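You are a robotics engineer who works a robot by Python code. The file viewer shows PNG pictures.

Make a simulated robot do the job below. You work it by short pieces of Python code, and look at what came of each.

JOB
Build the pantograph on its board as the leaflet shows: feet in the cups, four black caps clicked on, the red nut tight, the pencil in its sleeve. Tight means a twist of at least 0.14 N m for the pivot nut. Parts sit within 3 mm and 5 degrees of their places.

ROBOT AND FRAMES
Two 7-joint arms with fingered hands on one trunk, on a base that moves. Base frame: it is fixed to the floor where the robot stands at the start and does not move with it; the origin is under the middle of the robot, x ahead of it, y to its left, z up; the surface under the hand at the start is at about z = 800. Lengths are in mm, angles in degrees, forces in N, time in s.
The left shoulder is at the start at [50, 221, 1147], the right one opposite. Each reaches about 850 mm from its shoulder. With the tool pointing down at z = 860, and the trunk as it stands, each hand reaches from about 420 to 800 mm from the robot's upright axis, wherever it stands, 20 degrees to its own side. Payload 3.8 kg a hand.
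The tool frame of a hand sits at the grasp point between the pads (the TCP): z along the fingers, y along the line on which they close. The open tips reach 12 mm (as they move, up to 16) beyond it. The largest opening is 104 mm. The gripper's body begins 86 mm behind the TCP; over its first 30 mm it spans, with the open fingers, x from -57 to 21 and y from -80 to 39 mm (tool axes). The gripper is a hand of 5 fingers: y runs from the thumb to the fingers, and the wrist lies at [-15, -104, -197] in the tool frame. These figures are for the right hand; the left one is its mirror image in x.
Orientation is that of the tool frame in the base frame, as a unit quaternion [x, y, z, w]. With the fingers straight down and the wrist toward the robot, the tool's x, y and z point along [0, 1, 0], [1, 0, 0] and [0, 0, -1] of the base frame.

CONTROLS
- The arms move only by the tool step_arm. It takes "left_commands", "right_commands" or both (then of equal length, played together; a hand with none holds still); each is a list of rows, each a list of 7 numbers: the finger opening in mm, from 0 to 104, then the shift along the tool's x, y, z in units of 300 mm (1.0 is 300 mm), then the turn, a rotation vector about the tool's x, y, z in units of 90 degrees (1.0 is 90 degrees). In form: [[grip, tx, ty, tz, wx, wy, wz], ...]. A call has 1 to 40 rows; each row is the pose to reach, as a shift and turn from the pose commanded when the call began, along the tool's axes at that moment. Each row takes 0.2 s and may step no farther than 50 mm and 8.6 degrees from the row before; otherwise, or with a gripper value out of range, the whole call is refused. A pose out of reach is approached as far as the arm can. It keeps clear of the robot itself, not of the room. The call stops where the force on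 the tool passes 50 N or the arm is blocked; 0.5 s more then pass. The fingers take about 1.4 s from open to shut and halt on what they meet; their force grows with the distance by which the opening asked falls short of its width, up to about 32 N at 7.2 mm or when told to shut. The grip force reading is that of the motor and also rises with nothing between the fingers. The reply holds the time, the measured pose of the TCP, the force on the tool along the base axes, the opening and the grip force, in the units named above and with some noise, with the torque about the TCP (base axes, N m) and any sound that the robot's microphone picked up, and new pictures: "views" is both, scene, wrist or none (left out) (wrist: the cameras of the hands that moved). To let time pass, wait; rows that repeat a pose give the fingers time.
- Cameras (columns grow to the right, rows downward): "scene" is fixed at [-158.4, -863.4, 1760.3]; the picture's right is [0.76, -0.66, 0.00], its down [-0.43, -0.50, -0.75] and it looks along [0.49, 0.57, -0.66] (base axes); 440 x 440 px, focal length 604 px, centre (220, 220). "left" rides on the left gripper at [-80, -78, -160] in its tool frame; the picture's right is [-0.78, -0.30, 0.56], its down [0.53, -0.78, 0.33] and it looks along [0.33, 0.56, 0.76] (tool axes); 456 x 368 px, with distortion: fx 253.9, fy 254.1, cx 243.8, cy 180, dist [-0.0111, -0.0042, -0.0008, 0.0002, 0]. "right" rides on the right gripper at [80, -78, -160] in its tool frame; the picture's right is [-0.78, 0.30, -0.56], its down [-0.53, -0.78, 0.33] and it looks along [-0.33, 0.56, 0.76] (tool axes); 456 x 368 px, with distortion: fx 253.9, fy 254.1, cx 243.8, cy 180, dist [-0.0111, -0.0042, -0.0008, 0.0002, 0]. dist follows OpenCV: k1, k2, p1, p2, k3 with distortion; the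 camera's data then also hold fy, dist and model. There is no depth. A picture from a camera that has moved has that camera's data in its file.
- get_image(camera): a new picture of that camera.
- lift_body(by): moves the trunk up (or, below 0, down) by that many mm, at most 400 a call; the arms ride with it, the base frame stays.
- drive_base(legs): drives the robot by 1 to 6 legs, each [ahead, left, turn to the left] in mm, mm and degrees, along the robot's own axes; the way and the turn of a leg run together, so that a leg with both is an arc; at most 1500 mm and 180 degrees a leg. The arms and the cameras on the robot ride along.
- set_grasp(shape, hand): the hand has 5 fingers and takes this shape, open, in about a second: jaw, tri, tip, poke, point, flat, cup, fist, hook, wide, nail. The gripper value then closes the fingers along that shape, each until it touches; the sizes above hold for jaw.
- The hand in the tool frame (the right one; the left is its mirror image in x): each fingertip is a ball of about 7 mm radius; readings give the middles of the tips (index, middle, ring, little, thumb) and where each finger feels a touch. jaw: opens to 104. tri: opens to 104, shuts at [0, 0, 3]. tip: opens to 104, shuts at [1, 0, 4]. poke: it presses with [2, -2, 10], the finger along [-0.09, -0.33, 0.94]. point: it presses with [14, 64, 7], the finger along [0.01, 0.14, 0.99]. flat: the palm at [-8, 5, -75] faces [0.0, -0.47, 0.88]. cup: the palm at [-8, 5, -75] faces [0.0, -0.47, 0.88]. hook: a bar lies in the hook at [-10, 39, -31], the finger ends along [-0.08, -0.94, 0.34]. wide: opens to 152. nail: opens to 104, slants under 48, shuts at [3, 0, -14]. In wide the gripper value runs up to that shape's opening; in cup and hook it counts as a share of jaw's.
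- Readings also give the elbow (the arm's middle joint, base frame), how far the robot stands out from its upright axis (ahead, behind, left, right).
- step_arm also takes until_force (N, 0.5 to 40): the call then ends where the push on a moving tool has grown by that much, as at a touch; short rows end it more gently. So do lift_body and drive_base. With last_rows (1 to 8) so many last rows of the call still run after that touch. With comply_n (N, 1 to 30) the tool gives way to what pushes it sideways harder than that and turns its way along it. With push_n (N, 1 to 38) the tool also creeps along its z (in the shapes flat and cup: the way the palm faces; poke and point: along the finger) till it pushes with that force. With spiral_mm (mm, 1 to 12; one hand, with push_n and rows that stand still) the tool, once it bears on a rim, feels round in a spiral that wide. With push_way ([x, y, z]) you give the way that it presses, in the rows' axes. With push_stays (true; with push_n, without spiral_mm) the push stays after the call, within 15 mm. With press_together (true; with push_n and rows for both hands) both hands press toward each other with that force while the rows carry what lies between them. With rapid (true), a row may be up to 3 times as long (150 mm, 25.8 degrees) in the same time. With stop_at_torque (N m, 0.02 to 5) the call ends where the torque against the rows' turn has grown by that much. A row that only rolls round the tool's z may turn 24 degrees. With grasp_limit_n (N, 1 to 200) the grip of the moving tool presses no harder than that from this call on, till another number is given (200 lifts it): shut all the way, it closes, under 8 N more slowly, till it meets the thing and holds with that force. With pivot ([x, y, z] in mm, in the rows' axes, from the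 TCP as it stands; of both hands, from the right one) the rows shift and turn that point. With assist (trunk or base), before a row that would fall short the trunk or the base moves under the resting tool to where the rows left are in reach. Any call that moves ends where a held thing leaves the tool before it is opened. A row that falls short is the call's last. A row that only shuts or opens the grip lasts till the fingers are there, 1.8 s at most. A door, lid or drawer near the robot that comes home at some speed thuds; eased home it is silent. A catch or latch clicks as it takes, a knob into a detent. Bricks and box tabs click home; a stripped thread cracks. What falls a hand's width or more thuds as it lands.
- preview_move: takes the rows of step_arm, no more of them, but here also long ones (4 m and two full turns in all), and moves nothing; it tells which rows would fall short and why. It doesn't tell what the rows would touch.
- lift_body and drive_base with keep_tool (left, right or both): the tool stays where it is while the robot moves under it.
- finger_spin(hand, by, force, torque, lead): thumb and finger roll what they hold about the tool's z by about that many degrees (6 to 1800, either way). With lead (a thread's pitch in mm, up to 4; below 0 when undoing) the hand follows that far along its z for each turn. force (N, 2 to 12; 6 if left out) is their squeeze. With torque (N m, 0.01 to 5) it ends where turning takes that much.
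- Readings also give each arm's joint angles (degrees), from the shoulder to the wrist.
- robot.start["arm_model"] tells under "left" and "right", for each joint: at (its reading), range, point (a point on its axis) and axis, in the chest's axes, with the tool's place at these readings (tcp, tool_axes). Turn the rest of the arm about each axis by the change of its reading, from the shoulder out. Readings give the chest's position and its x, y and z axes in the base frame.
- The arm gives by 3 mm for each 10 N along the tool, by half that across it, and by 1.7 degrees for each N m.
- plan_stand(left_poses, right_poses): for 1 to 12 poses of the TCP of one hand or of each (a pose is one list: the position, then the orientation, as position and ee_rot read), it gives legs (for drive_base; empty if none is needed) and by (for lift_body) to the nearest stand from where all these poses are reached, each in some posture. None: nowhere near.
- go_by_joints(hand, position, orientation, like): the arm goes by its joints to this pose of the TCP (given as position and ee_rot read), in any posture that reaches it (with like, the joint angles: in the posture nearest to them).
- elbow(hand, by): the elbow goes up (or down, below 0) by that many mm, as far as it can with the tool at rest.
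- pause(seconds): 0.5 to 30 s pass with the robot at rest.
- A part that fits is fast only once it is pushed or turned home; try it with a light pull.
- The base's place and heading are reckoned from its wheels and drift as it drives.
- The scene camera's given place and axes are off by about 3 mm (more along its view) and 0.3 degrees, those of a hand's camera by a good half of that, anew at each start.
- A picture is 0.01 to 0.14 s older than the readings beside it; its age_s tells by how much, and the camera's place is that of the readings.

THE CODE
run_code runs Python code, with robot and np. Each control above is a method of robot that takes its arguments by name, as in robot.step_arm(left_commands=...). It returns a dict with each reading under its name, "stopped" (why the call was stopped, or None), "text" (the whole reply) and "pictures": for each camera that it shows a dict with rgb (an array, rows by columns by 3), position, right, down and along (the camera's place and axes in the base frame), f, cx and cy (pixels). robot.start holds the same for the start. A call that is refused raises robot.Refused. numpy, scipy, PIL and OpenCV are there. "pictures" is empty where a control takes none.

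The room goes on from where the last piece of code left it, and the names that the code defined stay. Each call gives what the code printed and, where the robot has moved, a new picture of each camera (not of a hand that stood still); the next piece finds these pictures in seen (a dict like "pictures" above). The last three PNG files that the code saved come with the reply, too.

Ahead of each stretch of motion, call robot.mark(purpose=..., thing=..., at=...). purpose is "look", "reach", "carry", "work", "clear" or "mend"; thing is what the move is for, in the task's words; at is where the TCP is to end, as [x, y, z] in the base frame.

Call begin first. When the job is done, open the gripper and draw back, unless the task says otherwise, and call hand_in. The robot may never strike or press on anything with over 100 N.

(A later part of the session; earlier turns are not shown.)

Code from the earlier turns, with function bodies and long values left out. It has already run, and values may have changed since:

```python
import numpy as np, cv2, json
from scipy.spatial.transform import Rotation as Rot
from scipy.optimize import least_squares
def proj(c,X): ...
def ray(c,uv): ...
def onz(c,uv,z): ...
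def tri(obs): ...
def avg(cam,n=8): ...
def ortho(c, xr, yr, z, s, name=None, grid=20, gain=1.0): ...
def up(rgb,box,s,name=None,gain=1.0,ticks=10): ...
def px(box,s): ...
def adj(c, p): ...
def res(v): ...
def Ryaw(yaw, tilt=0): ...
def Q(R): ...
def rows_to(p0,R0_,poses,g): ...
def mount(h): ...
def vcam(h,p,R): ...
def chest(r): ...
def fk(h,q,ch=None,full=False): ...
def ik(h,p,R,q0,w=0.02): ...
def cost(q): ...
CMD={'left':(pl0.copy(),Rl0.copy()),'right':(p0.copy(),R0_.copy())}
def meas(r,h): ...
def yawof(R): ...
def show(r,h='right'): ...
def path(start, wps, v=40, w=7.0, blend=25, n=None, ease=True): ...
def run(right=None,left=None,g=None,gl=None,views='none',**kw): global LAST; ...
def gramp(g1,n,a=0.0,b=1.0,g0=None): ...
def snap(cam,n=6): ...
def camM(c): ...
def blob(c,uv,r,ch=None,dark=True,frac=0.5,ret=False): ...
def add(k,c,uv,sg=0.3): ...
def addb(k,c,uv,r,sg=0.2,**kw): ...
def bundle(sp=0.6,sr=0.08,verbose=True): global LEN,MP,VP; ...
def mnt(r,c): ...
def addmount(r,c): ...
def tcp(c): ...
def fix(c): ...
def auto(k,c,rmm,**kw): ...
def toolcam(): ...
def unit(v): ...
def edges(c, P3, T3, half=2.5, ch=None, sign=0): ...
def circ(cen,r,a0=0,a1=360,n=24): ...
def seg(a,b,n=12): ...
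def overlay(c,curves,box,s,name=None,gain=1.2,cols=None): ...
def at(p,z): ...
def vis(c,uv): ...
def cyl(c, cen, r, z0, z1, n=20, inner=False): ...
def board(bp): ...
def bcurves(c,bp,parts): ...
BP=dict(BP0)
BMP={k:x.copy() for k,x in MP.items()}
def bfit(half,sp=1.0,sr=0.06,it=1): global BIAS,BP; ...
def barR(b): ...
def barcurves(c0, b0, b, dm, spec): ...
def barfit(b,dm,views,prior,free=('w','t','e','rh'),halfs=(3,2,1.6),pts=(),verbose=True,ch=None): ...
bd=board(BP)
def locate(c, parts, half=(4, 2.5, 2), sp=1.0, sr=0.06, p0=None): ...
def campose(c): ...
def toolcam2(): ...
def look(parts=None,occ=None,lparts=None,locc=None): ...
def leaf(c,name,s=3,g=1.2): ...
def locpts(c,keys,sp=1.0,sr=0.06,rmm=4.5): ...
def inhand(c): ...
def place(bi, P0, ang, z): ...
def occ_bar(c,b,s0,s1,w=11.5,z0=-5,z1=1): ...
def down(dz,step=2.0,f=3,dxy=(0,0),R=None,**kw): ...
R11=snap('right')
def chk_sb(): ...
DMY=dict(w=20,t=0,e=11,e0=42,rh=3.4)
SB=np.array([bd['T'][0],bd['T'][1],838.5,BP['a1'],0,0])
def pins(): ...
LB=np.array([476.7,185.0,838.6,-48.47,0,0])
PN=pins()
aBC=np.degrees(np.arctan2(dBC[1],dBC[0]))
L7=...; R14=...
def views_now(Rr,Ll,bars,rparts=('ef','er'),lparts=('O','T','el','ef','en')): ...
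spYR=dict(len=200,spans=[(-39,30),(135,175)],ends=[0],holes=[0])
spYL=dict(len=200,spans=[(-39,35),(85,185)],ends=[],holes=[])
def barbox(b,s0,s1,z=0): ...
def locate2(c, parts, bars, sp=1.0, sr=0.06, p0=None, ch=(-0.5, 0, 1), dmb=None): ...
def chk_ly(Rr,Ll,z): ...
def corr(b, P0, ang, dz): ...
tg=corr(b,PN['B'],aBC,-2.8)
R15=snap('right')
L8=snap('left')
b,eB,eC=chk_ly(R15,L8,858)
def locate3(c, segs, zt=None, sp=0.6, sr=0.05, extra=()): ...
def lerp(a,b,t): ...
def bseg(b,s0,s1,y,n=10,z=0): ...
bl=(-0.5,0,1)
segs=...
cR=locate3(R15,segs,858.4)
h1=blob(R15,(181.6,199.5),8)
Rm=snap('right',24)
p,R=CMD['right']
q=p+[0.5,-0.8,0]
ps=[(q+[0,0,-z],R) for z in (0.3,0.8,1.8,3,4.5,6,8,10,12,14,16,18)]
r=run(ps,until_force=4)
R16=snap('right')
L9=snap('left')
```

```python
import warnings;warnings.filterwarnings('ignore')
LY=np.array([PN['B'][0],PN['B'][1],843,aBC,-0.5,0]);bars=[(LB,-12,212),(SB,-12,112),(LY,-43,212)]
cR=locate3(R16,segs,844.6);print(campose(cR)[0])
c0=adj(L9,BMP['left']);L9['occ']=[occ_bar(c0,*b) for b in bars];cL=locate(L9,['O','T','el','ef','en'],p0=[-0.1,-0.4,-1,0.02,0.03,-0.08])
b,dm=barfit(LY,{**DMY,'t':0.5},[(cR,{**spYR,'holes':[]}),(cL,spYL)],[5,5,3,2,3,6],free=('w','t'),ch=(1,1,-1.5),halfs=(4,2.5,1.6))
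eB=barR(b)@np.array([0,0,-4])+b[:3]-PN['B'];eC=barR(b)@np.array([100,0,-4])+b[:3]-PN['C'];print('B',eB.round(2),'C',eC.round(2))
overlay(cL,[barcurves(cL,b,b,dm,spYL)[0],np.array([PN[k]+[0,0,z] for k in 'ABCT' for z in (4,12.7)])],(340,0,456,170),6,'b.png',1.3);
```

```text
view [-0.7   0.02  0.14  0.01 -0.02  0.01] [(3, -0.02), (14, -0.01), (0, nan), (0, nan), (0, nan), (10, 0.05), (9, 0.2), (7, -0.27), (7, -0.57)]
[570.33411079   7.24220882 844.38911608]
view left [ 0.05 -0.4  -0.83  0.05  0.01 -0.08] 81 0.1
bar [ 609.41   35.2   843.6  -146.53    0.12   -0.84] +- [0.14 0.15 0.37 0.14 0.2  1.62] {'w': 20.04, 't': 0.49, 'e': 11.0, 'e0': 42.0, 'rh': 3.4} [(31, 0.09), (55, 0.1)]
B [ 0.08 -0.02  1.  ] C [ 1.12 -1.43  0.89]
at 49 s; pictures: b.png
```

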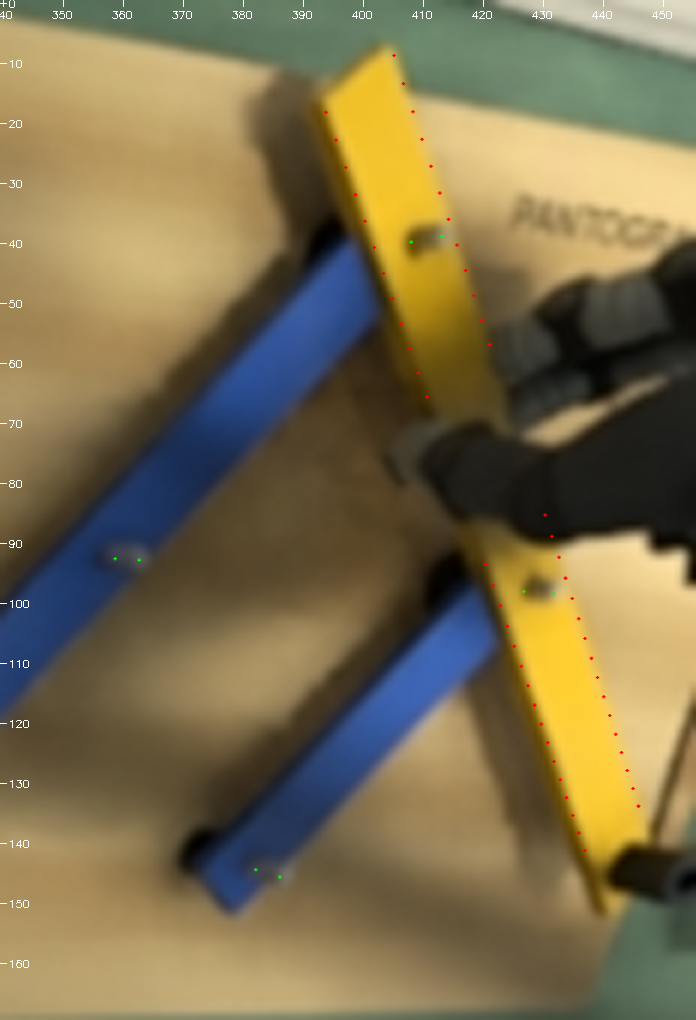

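```python
p,R=CMD['right'];p=at(p,844.5);CMD['right']=(p,R)
gp=(np.array([452.6,-171.0,822.3]),Ryaw(84.3))
mid=(np.array([(p[0]+gp[0][0])/2,(p[1]+gp[0][1])/2,892]),Ryaw((yawof(R)+84.3)/2))
ps=path(CMD['right'],[(at(p,892),R),mid,(at(gp[0],880),gp[1]),gp],v=32,w=7.6,blend=18);ps+=[ps[-1]]
print(len(ps),[(p.round().tolist(),round(yawof(R))) for p,R in ps])
ex=[((452.6,-171,885),Ryaw(84.3)),((501,83,885),Ryaw(122.5)),((501,83,843),Ryaw(122.5))]
pv=robot.preview_move(right_commands=rows_to(*CMD['right'],ps+ex,32));print(pv['text'])
robot.mark(purpose='clear',thing='long yellow bar',at=[p[0],p[1],890])
r=run([(p,R)],g=32)
robot.mark(purpose='reach',thing='short yellow bar',at=gp[0].tolist())
r=run(ps);show(r)
R17=snap('right');addmount(r,R17);print(campose(adj(R17,BMP['right']))[0]);up(R17['rgb'],(100,0,400,300),3.5,'a.png',1.2)
L10=snap('left');up(L10['rgb'],(280,0,456,170),6,'b.png',1.5);S6=snap('scene');up(S6['rgb'],(120,150,250,245),8,'c.png',1.4);
```

```text
25 [([571.0, 7.0, 856.0], -57), ([571.0, 7.0, 881.0], -57), ([567.0, 1.0, 892.0], -52), ([561.0, -9.0, 892.0], -44), ([554.0, -18.0, 892.0], -37), ([548.0, -28.0, 892.0], -29), ([542.0, -37.0, 892.0], -22), ([536.0, -46.0, 892.0], -14), ([529.0, -56.0, 892.0], -7), ([523.0, -65.0, 892.0], 1), ([517.0, -75.0, 892.0], 8), ([510.0, -84.0, 892.0], 16), ([504.0, -94.0, 890.0], 23), ([498.0, -103.0, 889.0], 31), ([491.0, -113.0, 888.0], 38), ([485.0, -122.0, 887.0], 46), ([479.0, -132.0, 885.0], 53), ([473.0, -141.0, 884.0], 61), ([466.0, -150.0, 883.0], 68), ([460.0, -160.0, 881.0], 76), ([454.0, -169.0, 878.0], 82), ([453.0, -171.0, 854.0], 84), ([453.0, -171.0, 830.0], 84), ([453.0, -171.0, 822.0], 84), ([453.0, -171.0, 822.0], 84)]
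every row is in reach
right fingertips at the last pose, as now bent (base frame): [[489.0, 87.0, 839.0], [502.0, 97.0, 839.0], [525.0, 92.0, 909.0], [536.0, 97.0, 913.0], [511.0, 67.0, 840.0]]
t 56.1 stopped None | right [ 453.  -171.1  822.6] yaw 84.27 z [ 0.002 -0.    -1.   ] F [0.4, 0.0, 0.6] T [-0.02, 0.01, 0.01] w 32.6 gf 0.0
   cmd [ 452.6 -171.   822.3] 84.30 tips [[9.3, 23.1, 4.1], [-9.1, 22.9, 4.0], [-24.8, -6.6, -56.2], [-35.3, -7.8, -60.8], [-0.6, -23.7, 3.3]] q [64.2, 61.8, -70.2, 103.7, 101.9, -58.7, -54.1]
   > right joints allow a turn about the tool's z of: [190.0, -140.0]
[ 452.45138878 -170.64477197  821.41530034]
at 56 s; pictures: scene, right, a.png, b.png, c.png
```

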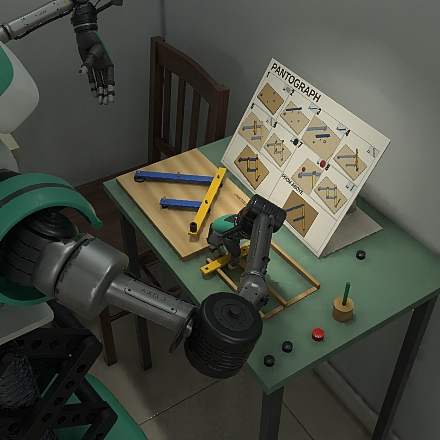

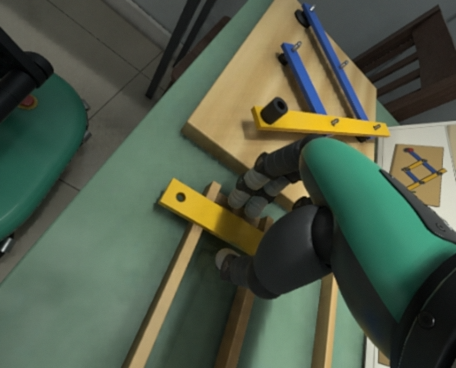

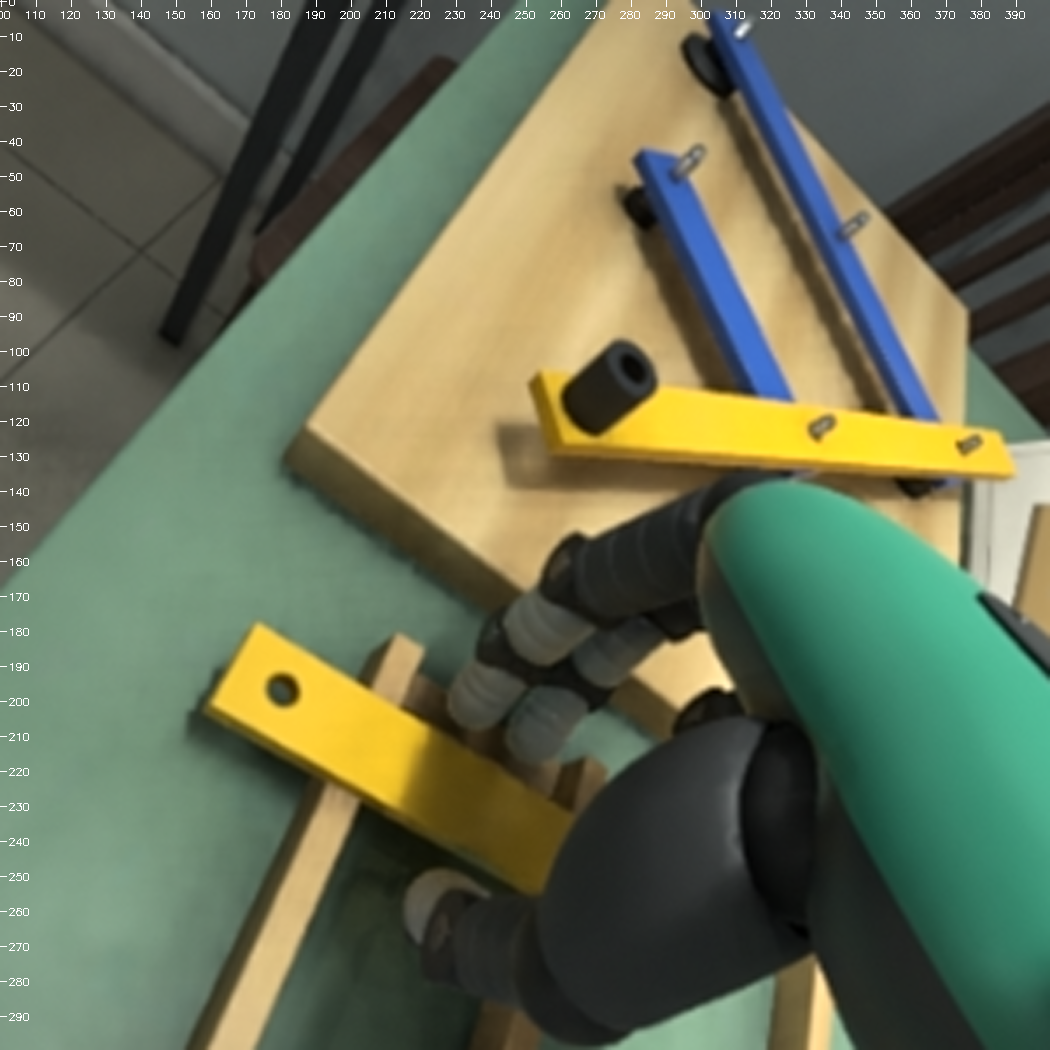

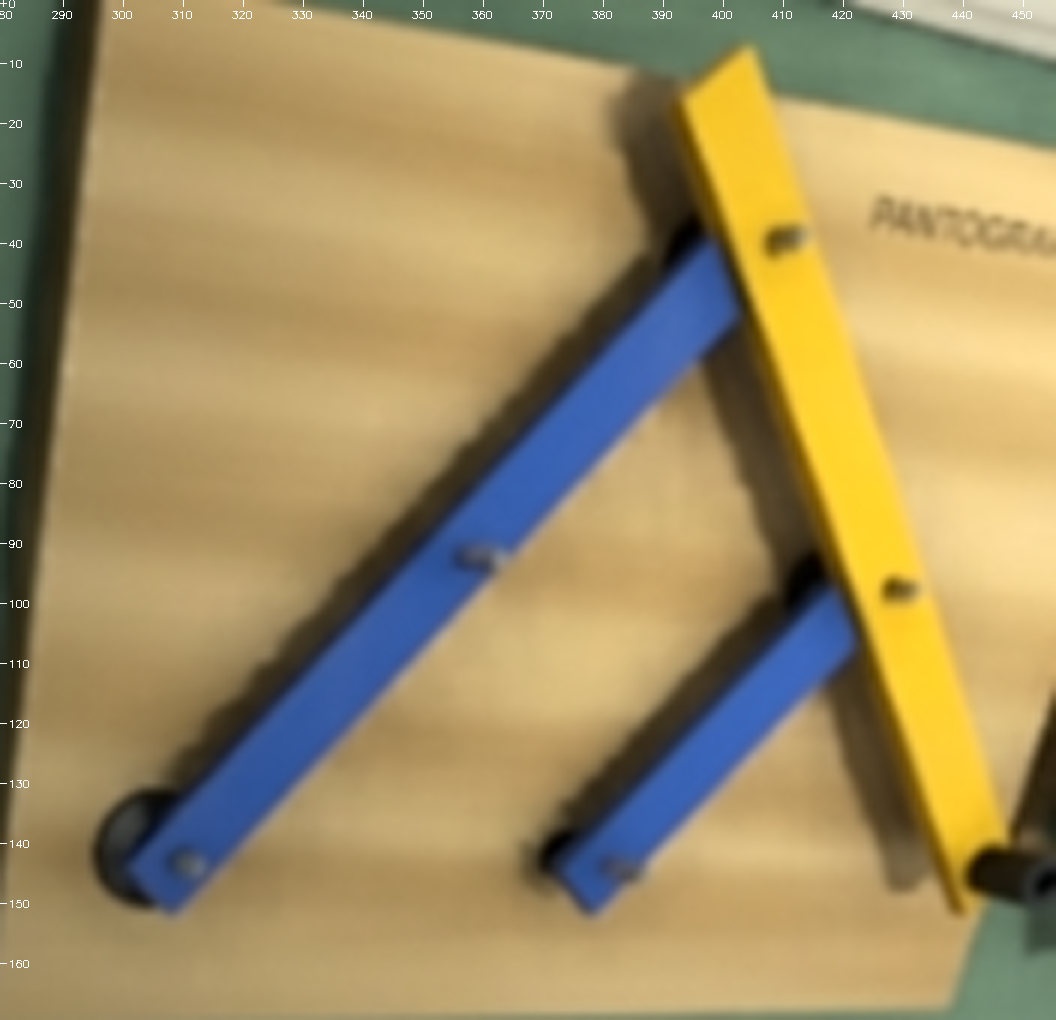

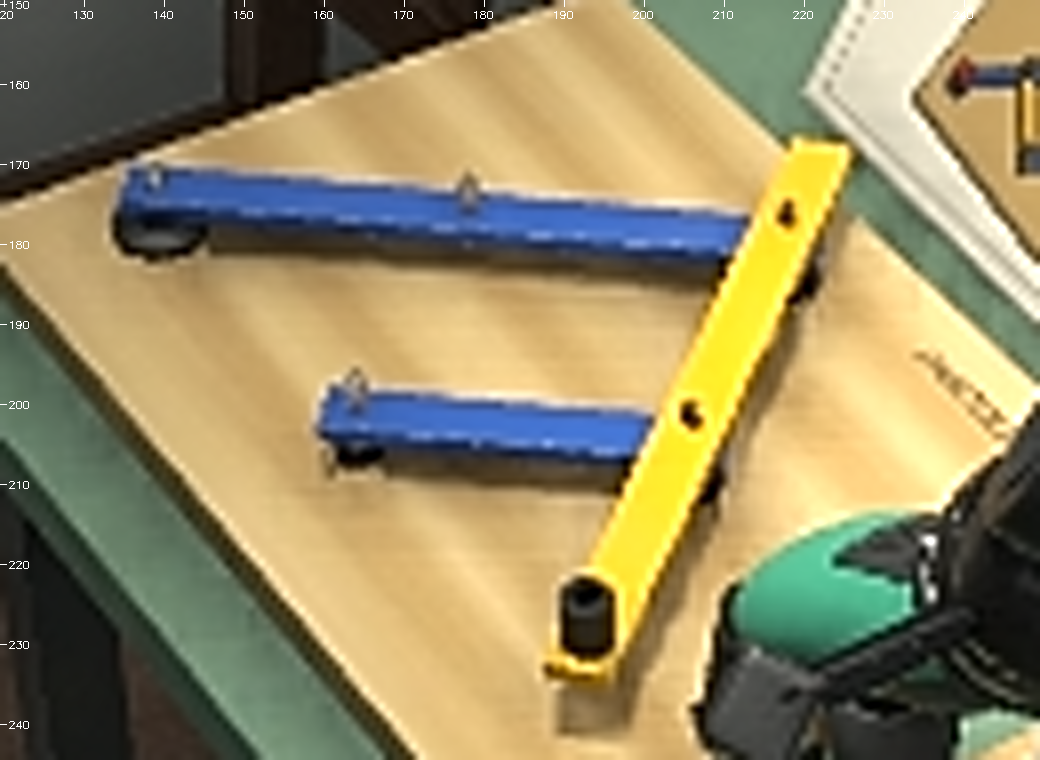

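```python
r=run([CMD['right']],g=0,grasp_limit_n=15);show(r)
R18=snap('right');addmount(r,R18)
ci=inhand(R18);DMS=dict(w=20,t=0.4,e=11,rh=3.2)
spSY=dict(len=100,spans=[(-8,32)],ends=[0],holes=[0])
bi,dm=barfit([-49.5,0,-0.5,0,0,0],DMS,[(ci,spSY)],[5,5,0.7,2,1,1],free=('w','e','rh'),ch=(1,1,-1.5))
LY=np.array([609.4,35.2,843.5,-146.5,0,0]);SB=np.array([459.3,55.4,838.5,-48.5,0,0]);bars=[(LB,-12,212),(SB,-12,112),(LY,-43,212)]
c0=adj(L10,BMP['left']);L10['occ']=[occ_bar(c0,*b) for b in bars];cL=locate(L10,['O','T','el','ef','en','er'],p0=[-0.1,-0.4,-1,0.02,0.03,-0.08])
c0=adj(R17,BMP['right']);R17['occ']=[occ_bar(c0,*b) for b in bars];cR=locate(R17,['O','T','en','er','el','ef']);print(campose(cR)[0])
cS=adj(S6,BMP['scene'])
PN=pins();cur_=[np.array([PN[k]+[0,0,z] for k in 'AT' for z in (0,12.7)]),np.array([barR(LY)@[s,0,z]+LY[:3] for s,z in ((0,0),(0,7.7),(100,0),(100,7.7),(200,0),(200,19))])]
overlay(cR,cur_,(255,25,390,140),8,'a.png');overlay(cL,cur_,(345,20,456,160),7,'b.png',1.5);overlay(cS,cur_,(150,165,230,240),12,'c.png',1.2);print(PN)
```

```text
t 57.6 stopped None | right [ 453.2 -171.1  822.3] yaw 84.27 z [ 0.002 -0.    -1.   ] F [-0.4, -0.1, -0.1] T [0.0, 0.01, 0.02] w 16.0 gf 14.9
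   cmd [ 452.6 -171.   822.3] 84.30 tips [[7.8, 13.2, 4.3], [-8.9, 14.1, 3.4], [-25.1, -6.7, -60.5], [-35.6, -7.0, -65.7], [0.5, -16.0, 2.1]] q [64.2, 61.8, -70.2, 103.7, 101.8, -58.6, -54.1]
   > left_mean force: [0.12, 0.02, -0.06]
   > right_mean force: [0.1, -0.03, 0.29]
   > right_touch: [[8.5, 9.0, 4.3], [-8.7, 8.9, 3.3], -, -, [-0.1, -10.5, 2.2]]
   > right joints allow a turn about the tool's z of: [190.0, -140.0]
bar [-50.12  -1.38  -0.61   1.42  -0.25  -0.16] +- [0.17 0.33 0.7  0.53 0.97 0.97] {'w': 19.71, 't': 0.4, 'e': 10.96, 'rh': 3.26} [(31, 0.09)]
view left [-0.2  -0.4  -0.96  0.02  0.05 -0.06] 85 0.1
view right [ 1.14  0.96 -0.17  0.04 -0.    0.11] 84 0.09
[ 453.65088406 -171.17110948  821.90456286]
{'A': array([543.00121097, 110.13913289, 838.6       ]), 'B': array([609.30242193,  35.27826578, 838.6       ]), 'T': array([459.3,  55.4, 838.5]), 'C': array([525.56200482, -19.49557208, 838.5       ])}
at 58 s; pictures: scene, right, a.png, b.png, c.png
```

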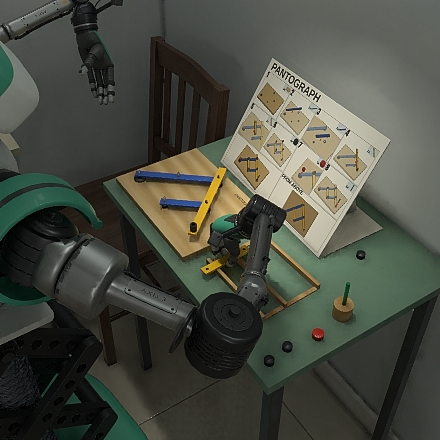

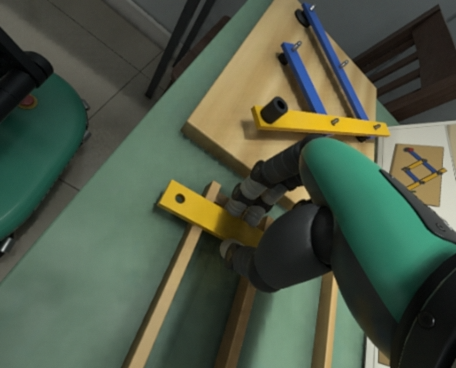

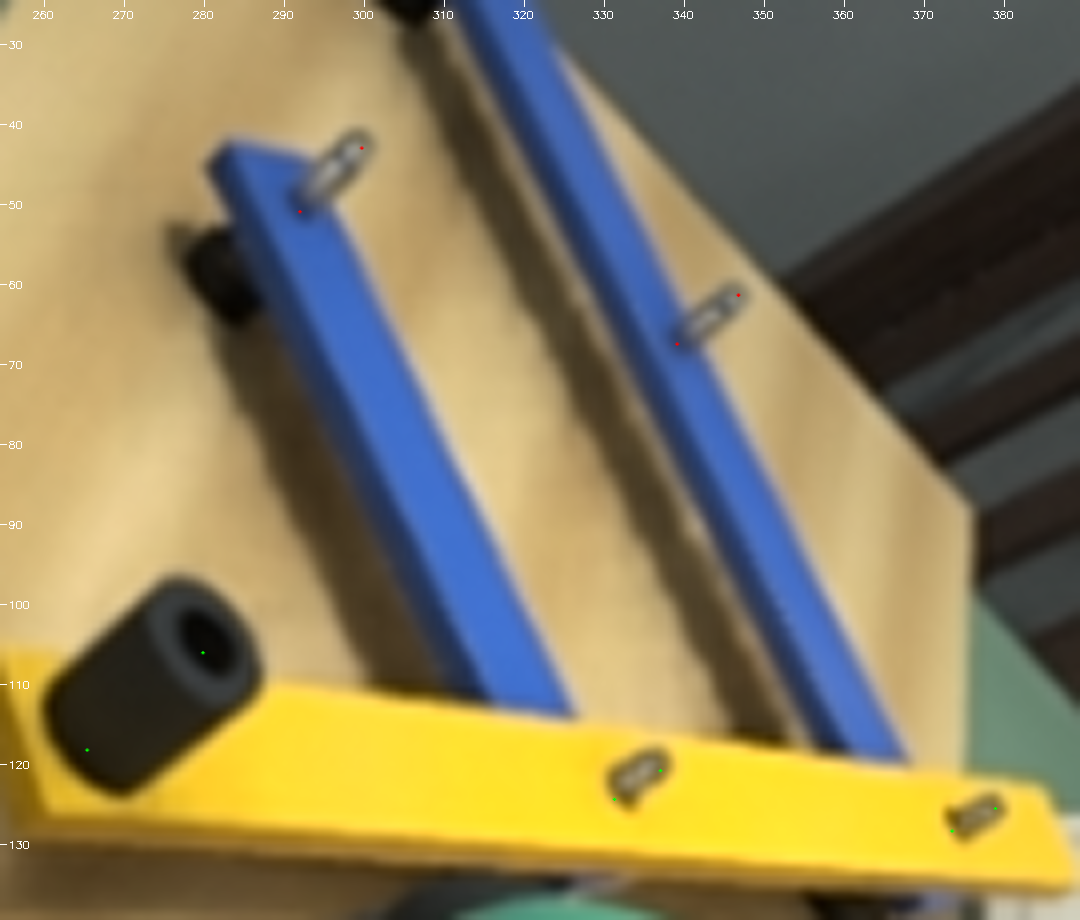

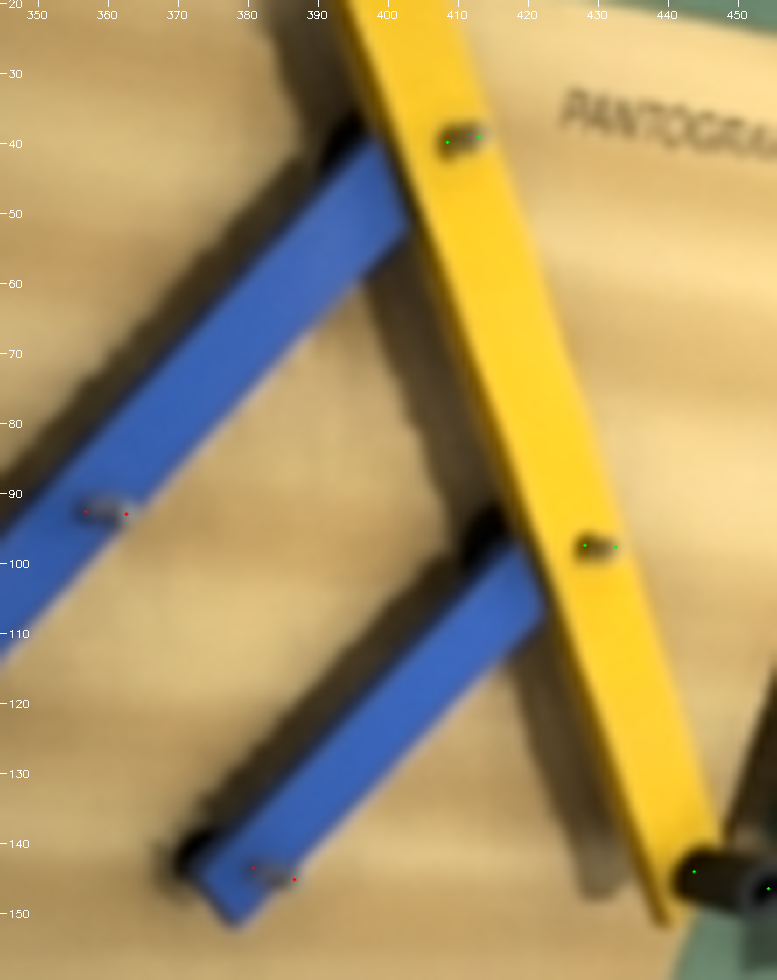

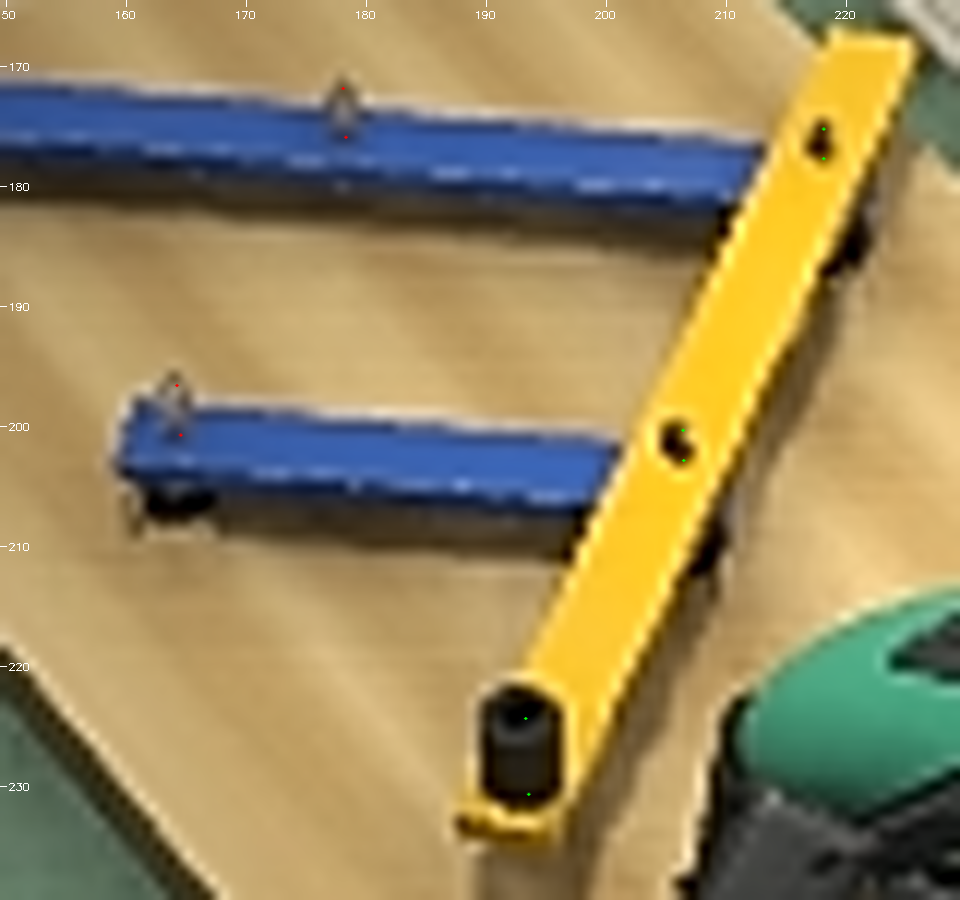

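```python
PN['T']=np.array([458.7,55.8,838.5]);SB[:2]=PN['T'][:2];SB[3]=-48.4
dTA=(PN['A']-PN['T'])[:2];aTA=np.degrees(np.arctan2(dTA[1],dTA[0]));print(aTA,np.linalg.norm(dTA))
bi[3]=0.8;bi[1]=-0.9
tg=place(bi,PN['T'],aTA,859.5);print(tg[0],yawof(tg[1]))
p,R=CMD['right']
ps=path(CMD['right'],[(at(p,890),R),(at(tg[0],890),tg[1]),tg],v=32,w=7,blend=20);ps+=[ps[-1]]
print(len(ps),[(p.round().tolist(),round(yawof(R))) for p,R in ps])
pv=robot.preview_move(right_commands=rows_to(*CMD['right'],ps,0));print(pv['text'])
if 'fall short' not in pv['text']:
    robot.mark(purpose='carry',thing='short yellow bar',at=[tg[0][0],tg[0][1],844])
    r=run(ps);show(r)
    R19=snap('right');addmount(r,R19);L11=snap('left');S7=snap('scene')
    up(R19['rgb'],(60,40,380,368),3.2,'a.png',1.2);up(L11['rgb'],(280,10,456,170),6,'b.png',1.5);up(S7['rgb'],(130,140,260,250),8,'c.png',1.4);
```

```text
32.8051426511031 100.29673740324463
[500.7234963   83.12575993 859.5       ] 122.0051426511031
15 [([453.0, -171.0, 833.0], 84), ([453.0, -171.0, 857.0], 84), ([453.0, -167.0, 883.0], 85), ([457.0, -146.0, 890.0], 88), ([463.0, -117.0, 890.0], 92), ([468.0, -88.0, 890.0], 97), ([474.0, -59.0, 890.0], 101), ([479.0, -31.0, 890.0], 105), ([485.0, -2.0, 890.0], 109), ([490.0, 27.0, 890.0], 114), ([496.0, 56.0, 890.0], 118), ([500.0, 78.0, 884.0], 121), ([501.0, 83.0, 867.0], 122), ([501.0, 83.0, 860.0], 122), ([501.0, 83.0, 860.0], 122)]
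every row is in reach
right fingertips at the last pose, as now bent (base frame): [[488.0, 89.0, 856.0], [501.0, 99.0, 857.0], [526.0, 90.0, 920.0], [535.0, 96.0, 926.0], [510.0, 69.0, 858.0]]
t 60.9 stopped None | right [501.   82.9 859.5] yaw 121.69 z [-0.003  0.003 -1.   ] F [0.2, 0.0, 0.4] T [0.03, -0.02, -0.03] w 15.6 gf 14.4
   cmd [500.7  83.1 859.5] 122.01 tips [[7.8, 13.2, 4.3], [-8.9, 14.1, 3.4], [-24.5, -5.6, -66.2], [-37.4, -4.6, -70.5], [0.5, -16.0, 2.1]] q [79.6, 6.4, -74.5, 57.5, 103.3, -80.8, -76.0]
   > right_touch: [[8.2, 9.3, 4.0], [-8.9, 8.7, 3.2], -, -, [0.4, -10.9, 2.0]]
   > right joints allow a turn about the tool's z of: [210.0, -30.0]
at 61 s; pictures: scene, right, a.png, b.png, c.png
```

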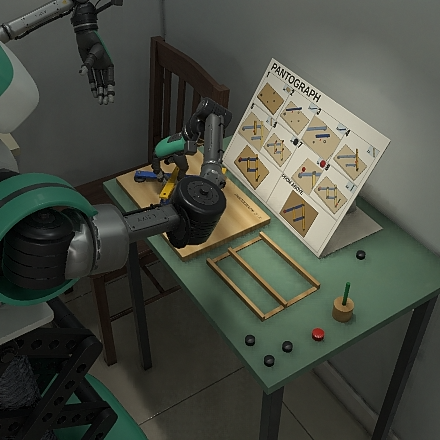

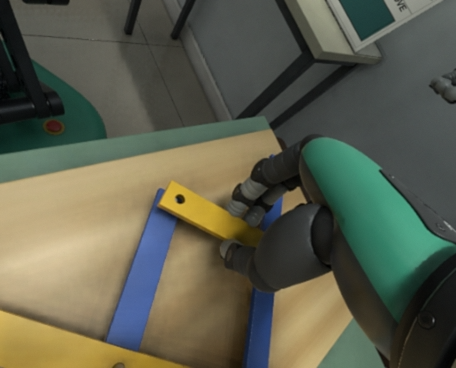

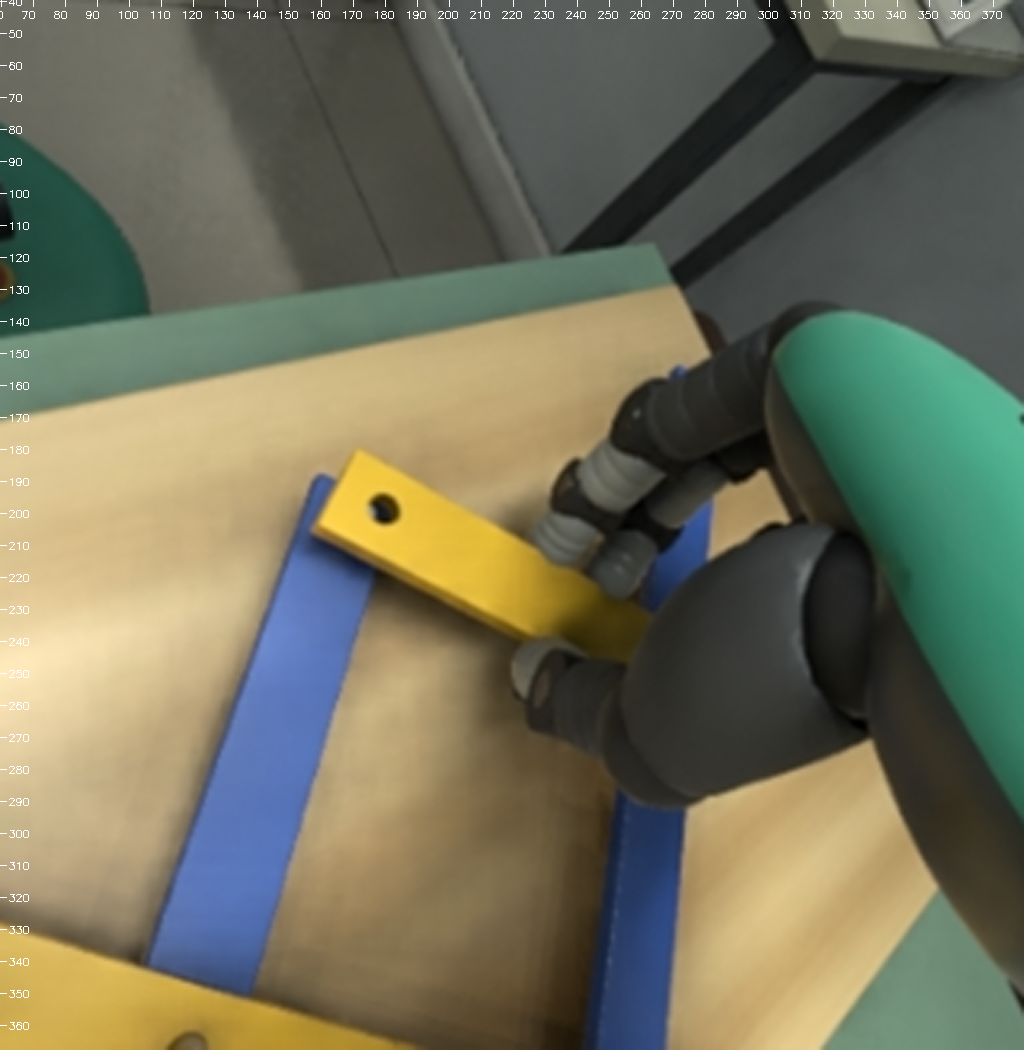

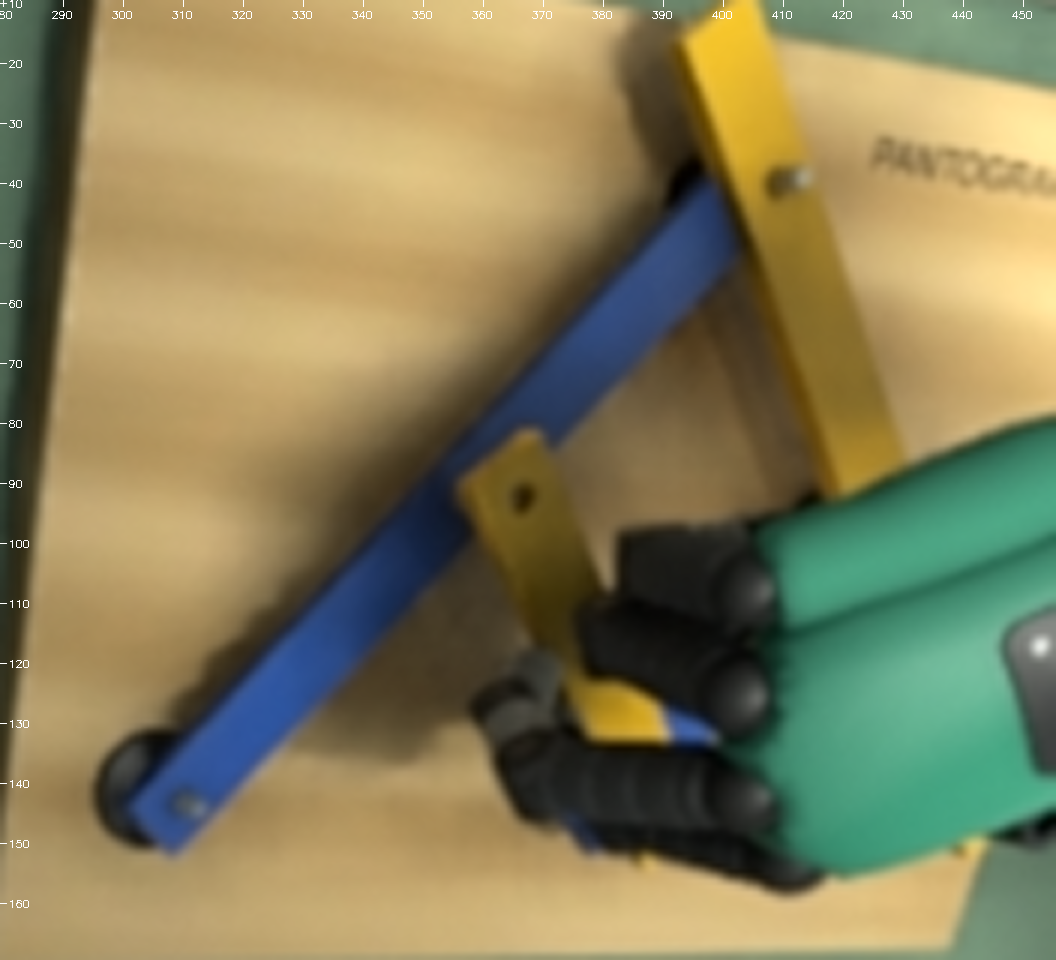

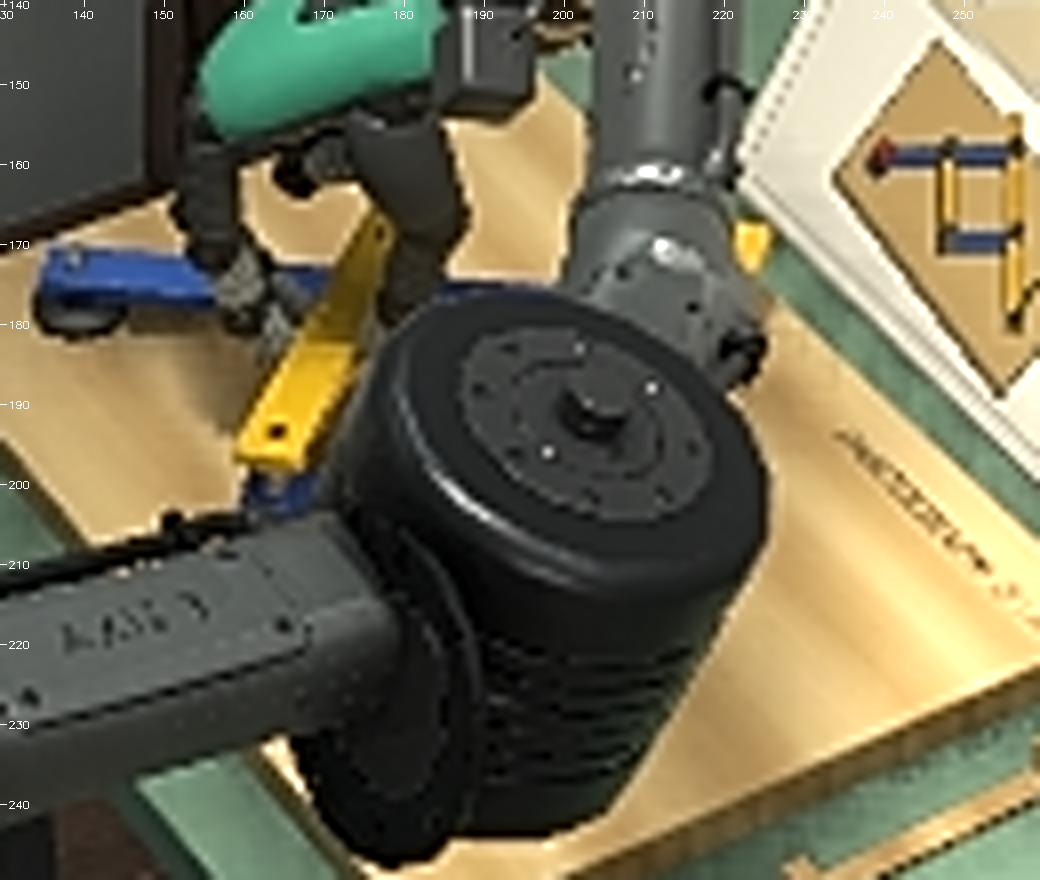

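```python
yl=(1,1,-1.5)
segs2=[seg(lerp(bd['nr'],bd['nl'],.35),lerp(bd['nr'],bd['nl'],.98),20)+(None,0.5,0),seg(lerp(bd['nl'],bd['fl'],.01),lerp(bd['nl'],bd['fl'],.04),3)+(None,0.5,0),seg(lerp(bd['fl'],bd['fr'],.05),lerp(bd['fl'],bd['fr'],.3),12)+(None,0.5,0),
bseg(LB,135,178,9.9)+(bl,1.0,0),bseg(LB,135,178,-9.9)+(bl,1.0,0),bseg(SB,22,82,9.9)+(bl,1.0,0),bseg(SB,22,82,-9.9)+(bl,1.0,0)]
def chk_sy(Rr,Ll,Ss,zt):
    cR=locate3(Rr,segs2,zt);p,R=campose(cR);print('TCP',p.round(2),round(yawof(R),2),R[:,2].round(4))
    SY=np.array([PN['T'][0],PN['T'][1],p[2]-0.4,aTA,0,0]);bars=[(LB,-12,212),(SB,-12,112),(LY,-43,212),(SY,-12,112)]
    c0=adj(Ll,BMP['left']);Ll['occ']=[occ_bar(c0,*b) for b in bars];cL=locate(Ll,['O','el','ef','en'],p0=[-0.1,-0.4,-1,0.02,0.03,-0.08])
    hA=blob(Ll,blob(Ll,proj(cL,barR(SY)@[100,0,0]+SY[:3]),4),4);hT=blob(Rr,blob(Rr,proj(cR,SY[:3]),8),8)
    print('hole T',(onz(cR,hT,SY[2])-PN['T']).round(2),'hole A',(onz(cL,hA,SY[2]-0.3)-PN['A']).round(2))
    spL_=dict(len=100,spans=[(75,108)],ends=[1],holes=[])
    b,dm=barfit(SY,DMS,[(cR,spSY),(cL,spL_)],[5,5,0.5,2,0.7,2],free=('w','e','rh'),ch=yl,pts=[(cL,(100,0,-0.3),hA,0.25)],halfs=(3,2,1.6))
    eT=barR(b)@np.array([0,0,-5])+b[:3]-PN['T'];eA=barR(b)@np.array([100,0,-5])+b[:3]-PN['A'];print('T',eT.round(2),'A',eA.round(2))
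    overlay(cR,[np.concatenate([s[0] for s in segs2]),barcurves(cR,b,b,dm,spSY)[0],circ(LY[:3]+barR(LY)@[100,0,0],3.2)[0]],(60,110,400,368),3.3,'b.png')
    overlay({**cR,'rgb':np.clip(Rr['rgb'],0,150)},[circ(PN['T']+[0,0,12.7],2.15)[0],circ(PN['T']+[0,0,11.7],3)[0]],(167,187,191,211),30,'a.png',1.7)
    cS=adj(Ss,BMP['scene']);overlay(cS,[np.array([at(PN[k],b[2]) for k in 'TA'])],(150,160,195,205),16,'c.png',1.3)
    return b,eT,eA
b,eT,eA=chk_sy(R19,L11,S7,859.5)
```

```text
view [-0.1   1.82  0.62 -0.05  0.01  0.02] [(20, 0.11), (3, -0.29), (7, 0.08), (9, 0.41), (9, 0.05), (10, -0.46), (10, 0.31)]
TCP [502.01  84.45 859.26] 121.73 [-0.0008  0.0022 -1.    ]
view left [ 0.01 -0.35 -1.07  0.03  0.03 -0.06] 76 0.1
hole T [ 1.81  1.01 20.36] hole A [ 0.74 -0.93 19.96]
bar [460.53  56.99 858.56  33.09   0.    -6.02] +- [0.12 0.26 0.51 0.27 0.43 1.36] {'w': 20.54, 't': 0.4, 'e': 11.39, 'rh': 3.34} [(31, 0.11), (15, 0.3), (2, 1.48)]
T [ 2.11  0.75 15.09] A [ 1.59  1.01 14.98]
at 61 s; pictures: b.png, a.png, c.png
```

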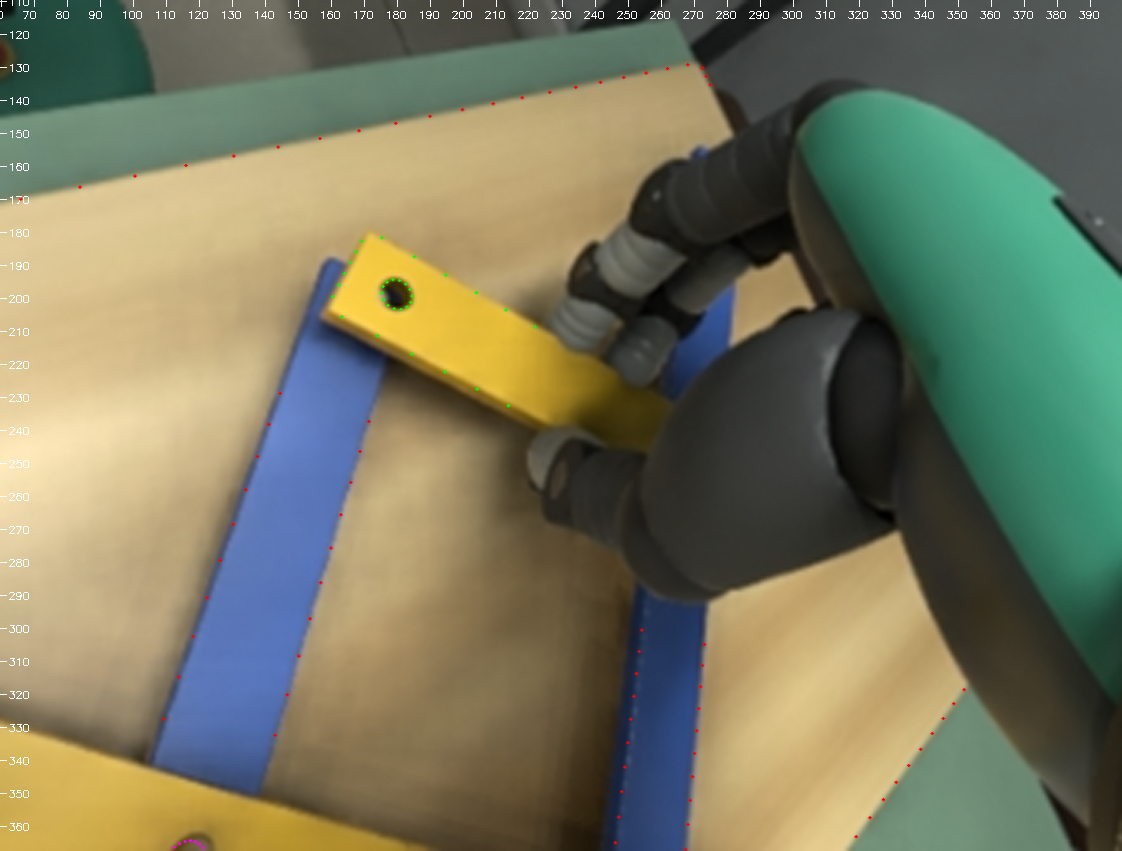

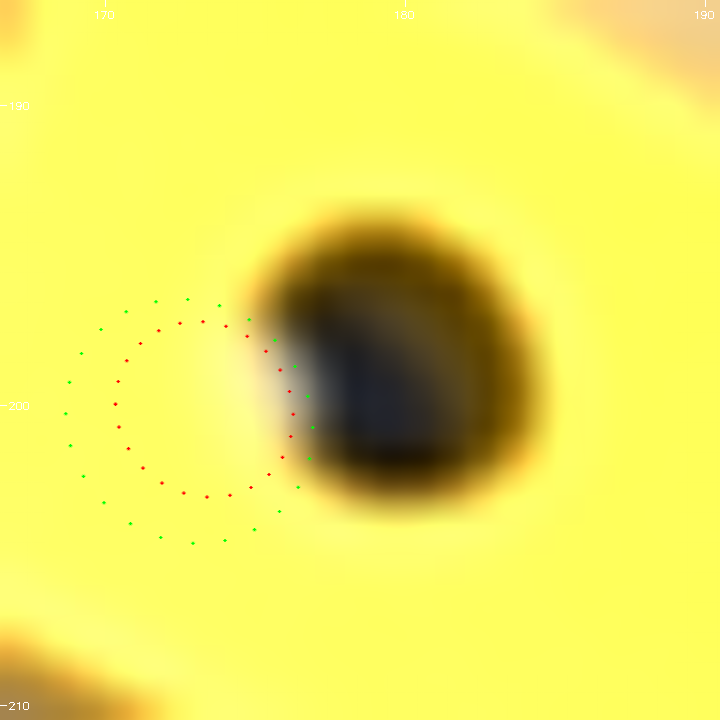

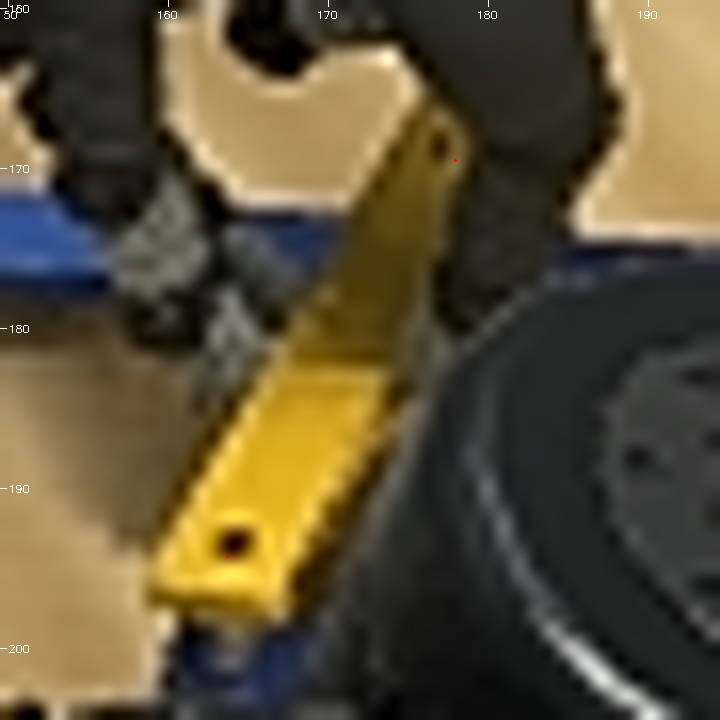

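```python
Lm=snap('left',20);Lm['occ']=L11['occ'];cL=locate(Lm,['O','el','ef','en'],p0=[-0.1,-0.4,-1,0.02,0.03,-0.08])
Rm=snap('right',12);cR=locate3(Rm,segs2,859.5)
b,dm=barfit([460.5,56.8,858.9,aTA,0,0],DMS,[(cR,spSY)],[5,5,0.3,2,0.5,1],free=('w','e','rh'),ch=yl,halfs=(3,2,1.6))
W=lambda x:barR(b)@np.array(x,float)+b[:3]
print('A by right',(W((100,0,0))-PN['A']).round(2))
outl=np.concatenate([seg(W((70,10,0)),W((111,10,0)))[0],seg(W((70,-10,0)),W((111,-10,0)))[0],seg(W((111,10,0)),W((111,-10,0)),6)[0],circ(W((100,0,0)),3.3,n=12)[0]])
overlay(cL,[outl,seg(W((70,10,-5)),W((111,10,-5)))[0],np.array([PN['A']+[0,0,12.7]])],(348,74,390,116),24,'a.png',2.6)
for rr in (3,4): print(blob(Lm,(366.5,92.2),rr,ch=(1,1,0)),proj(cL,W((100,0,0))))
```

```text
view left [ 0.03 -0.32 -1.04  0.03  0.03 -0.07] 76 0.09
view [-0.1   1.82  0.62 -0.04  0.01  0.02] [(20, 0.11), (3, -0.27), (7, 0.08), (9, 0.4), (9, 0.03), (10, -0.45), (10, 0.33)]
bar [460.48  56.69 858.88  33.45  -0.13  -0.28] +- [0.1  0.17 0.3  0.43 0.52 1.02] {'w': 19.59, 't': 0.4, 'e': 11.09, 'rh': 3.26} [(31, 0.1)]
A by right [ 0.92  1.68 20.51]
[366.87431319  92.58759158] [365.48812198  92.59895481]
[366.8398233   92.57712696] [365.48812198  92.59895481]
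at 61 s; pictures: a.png
```

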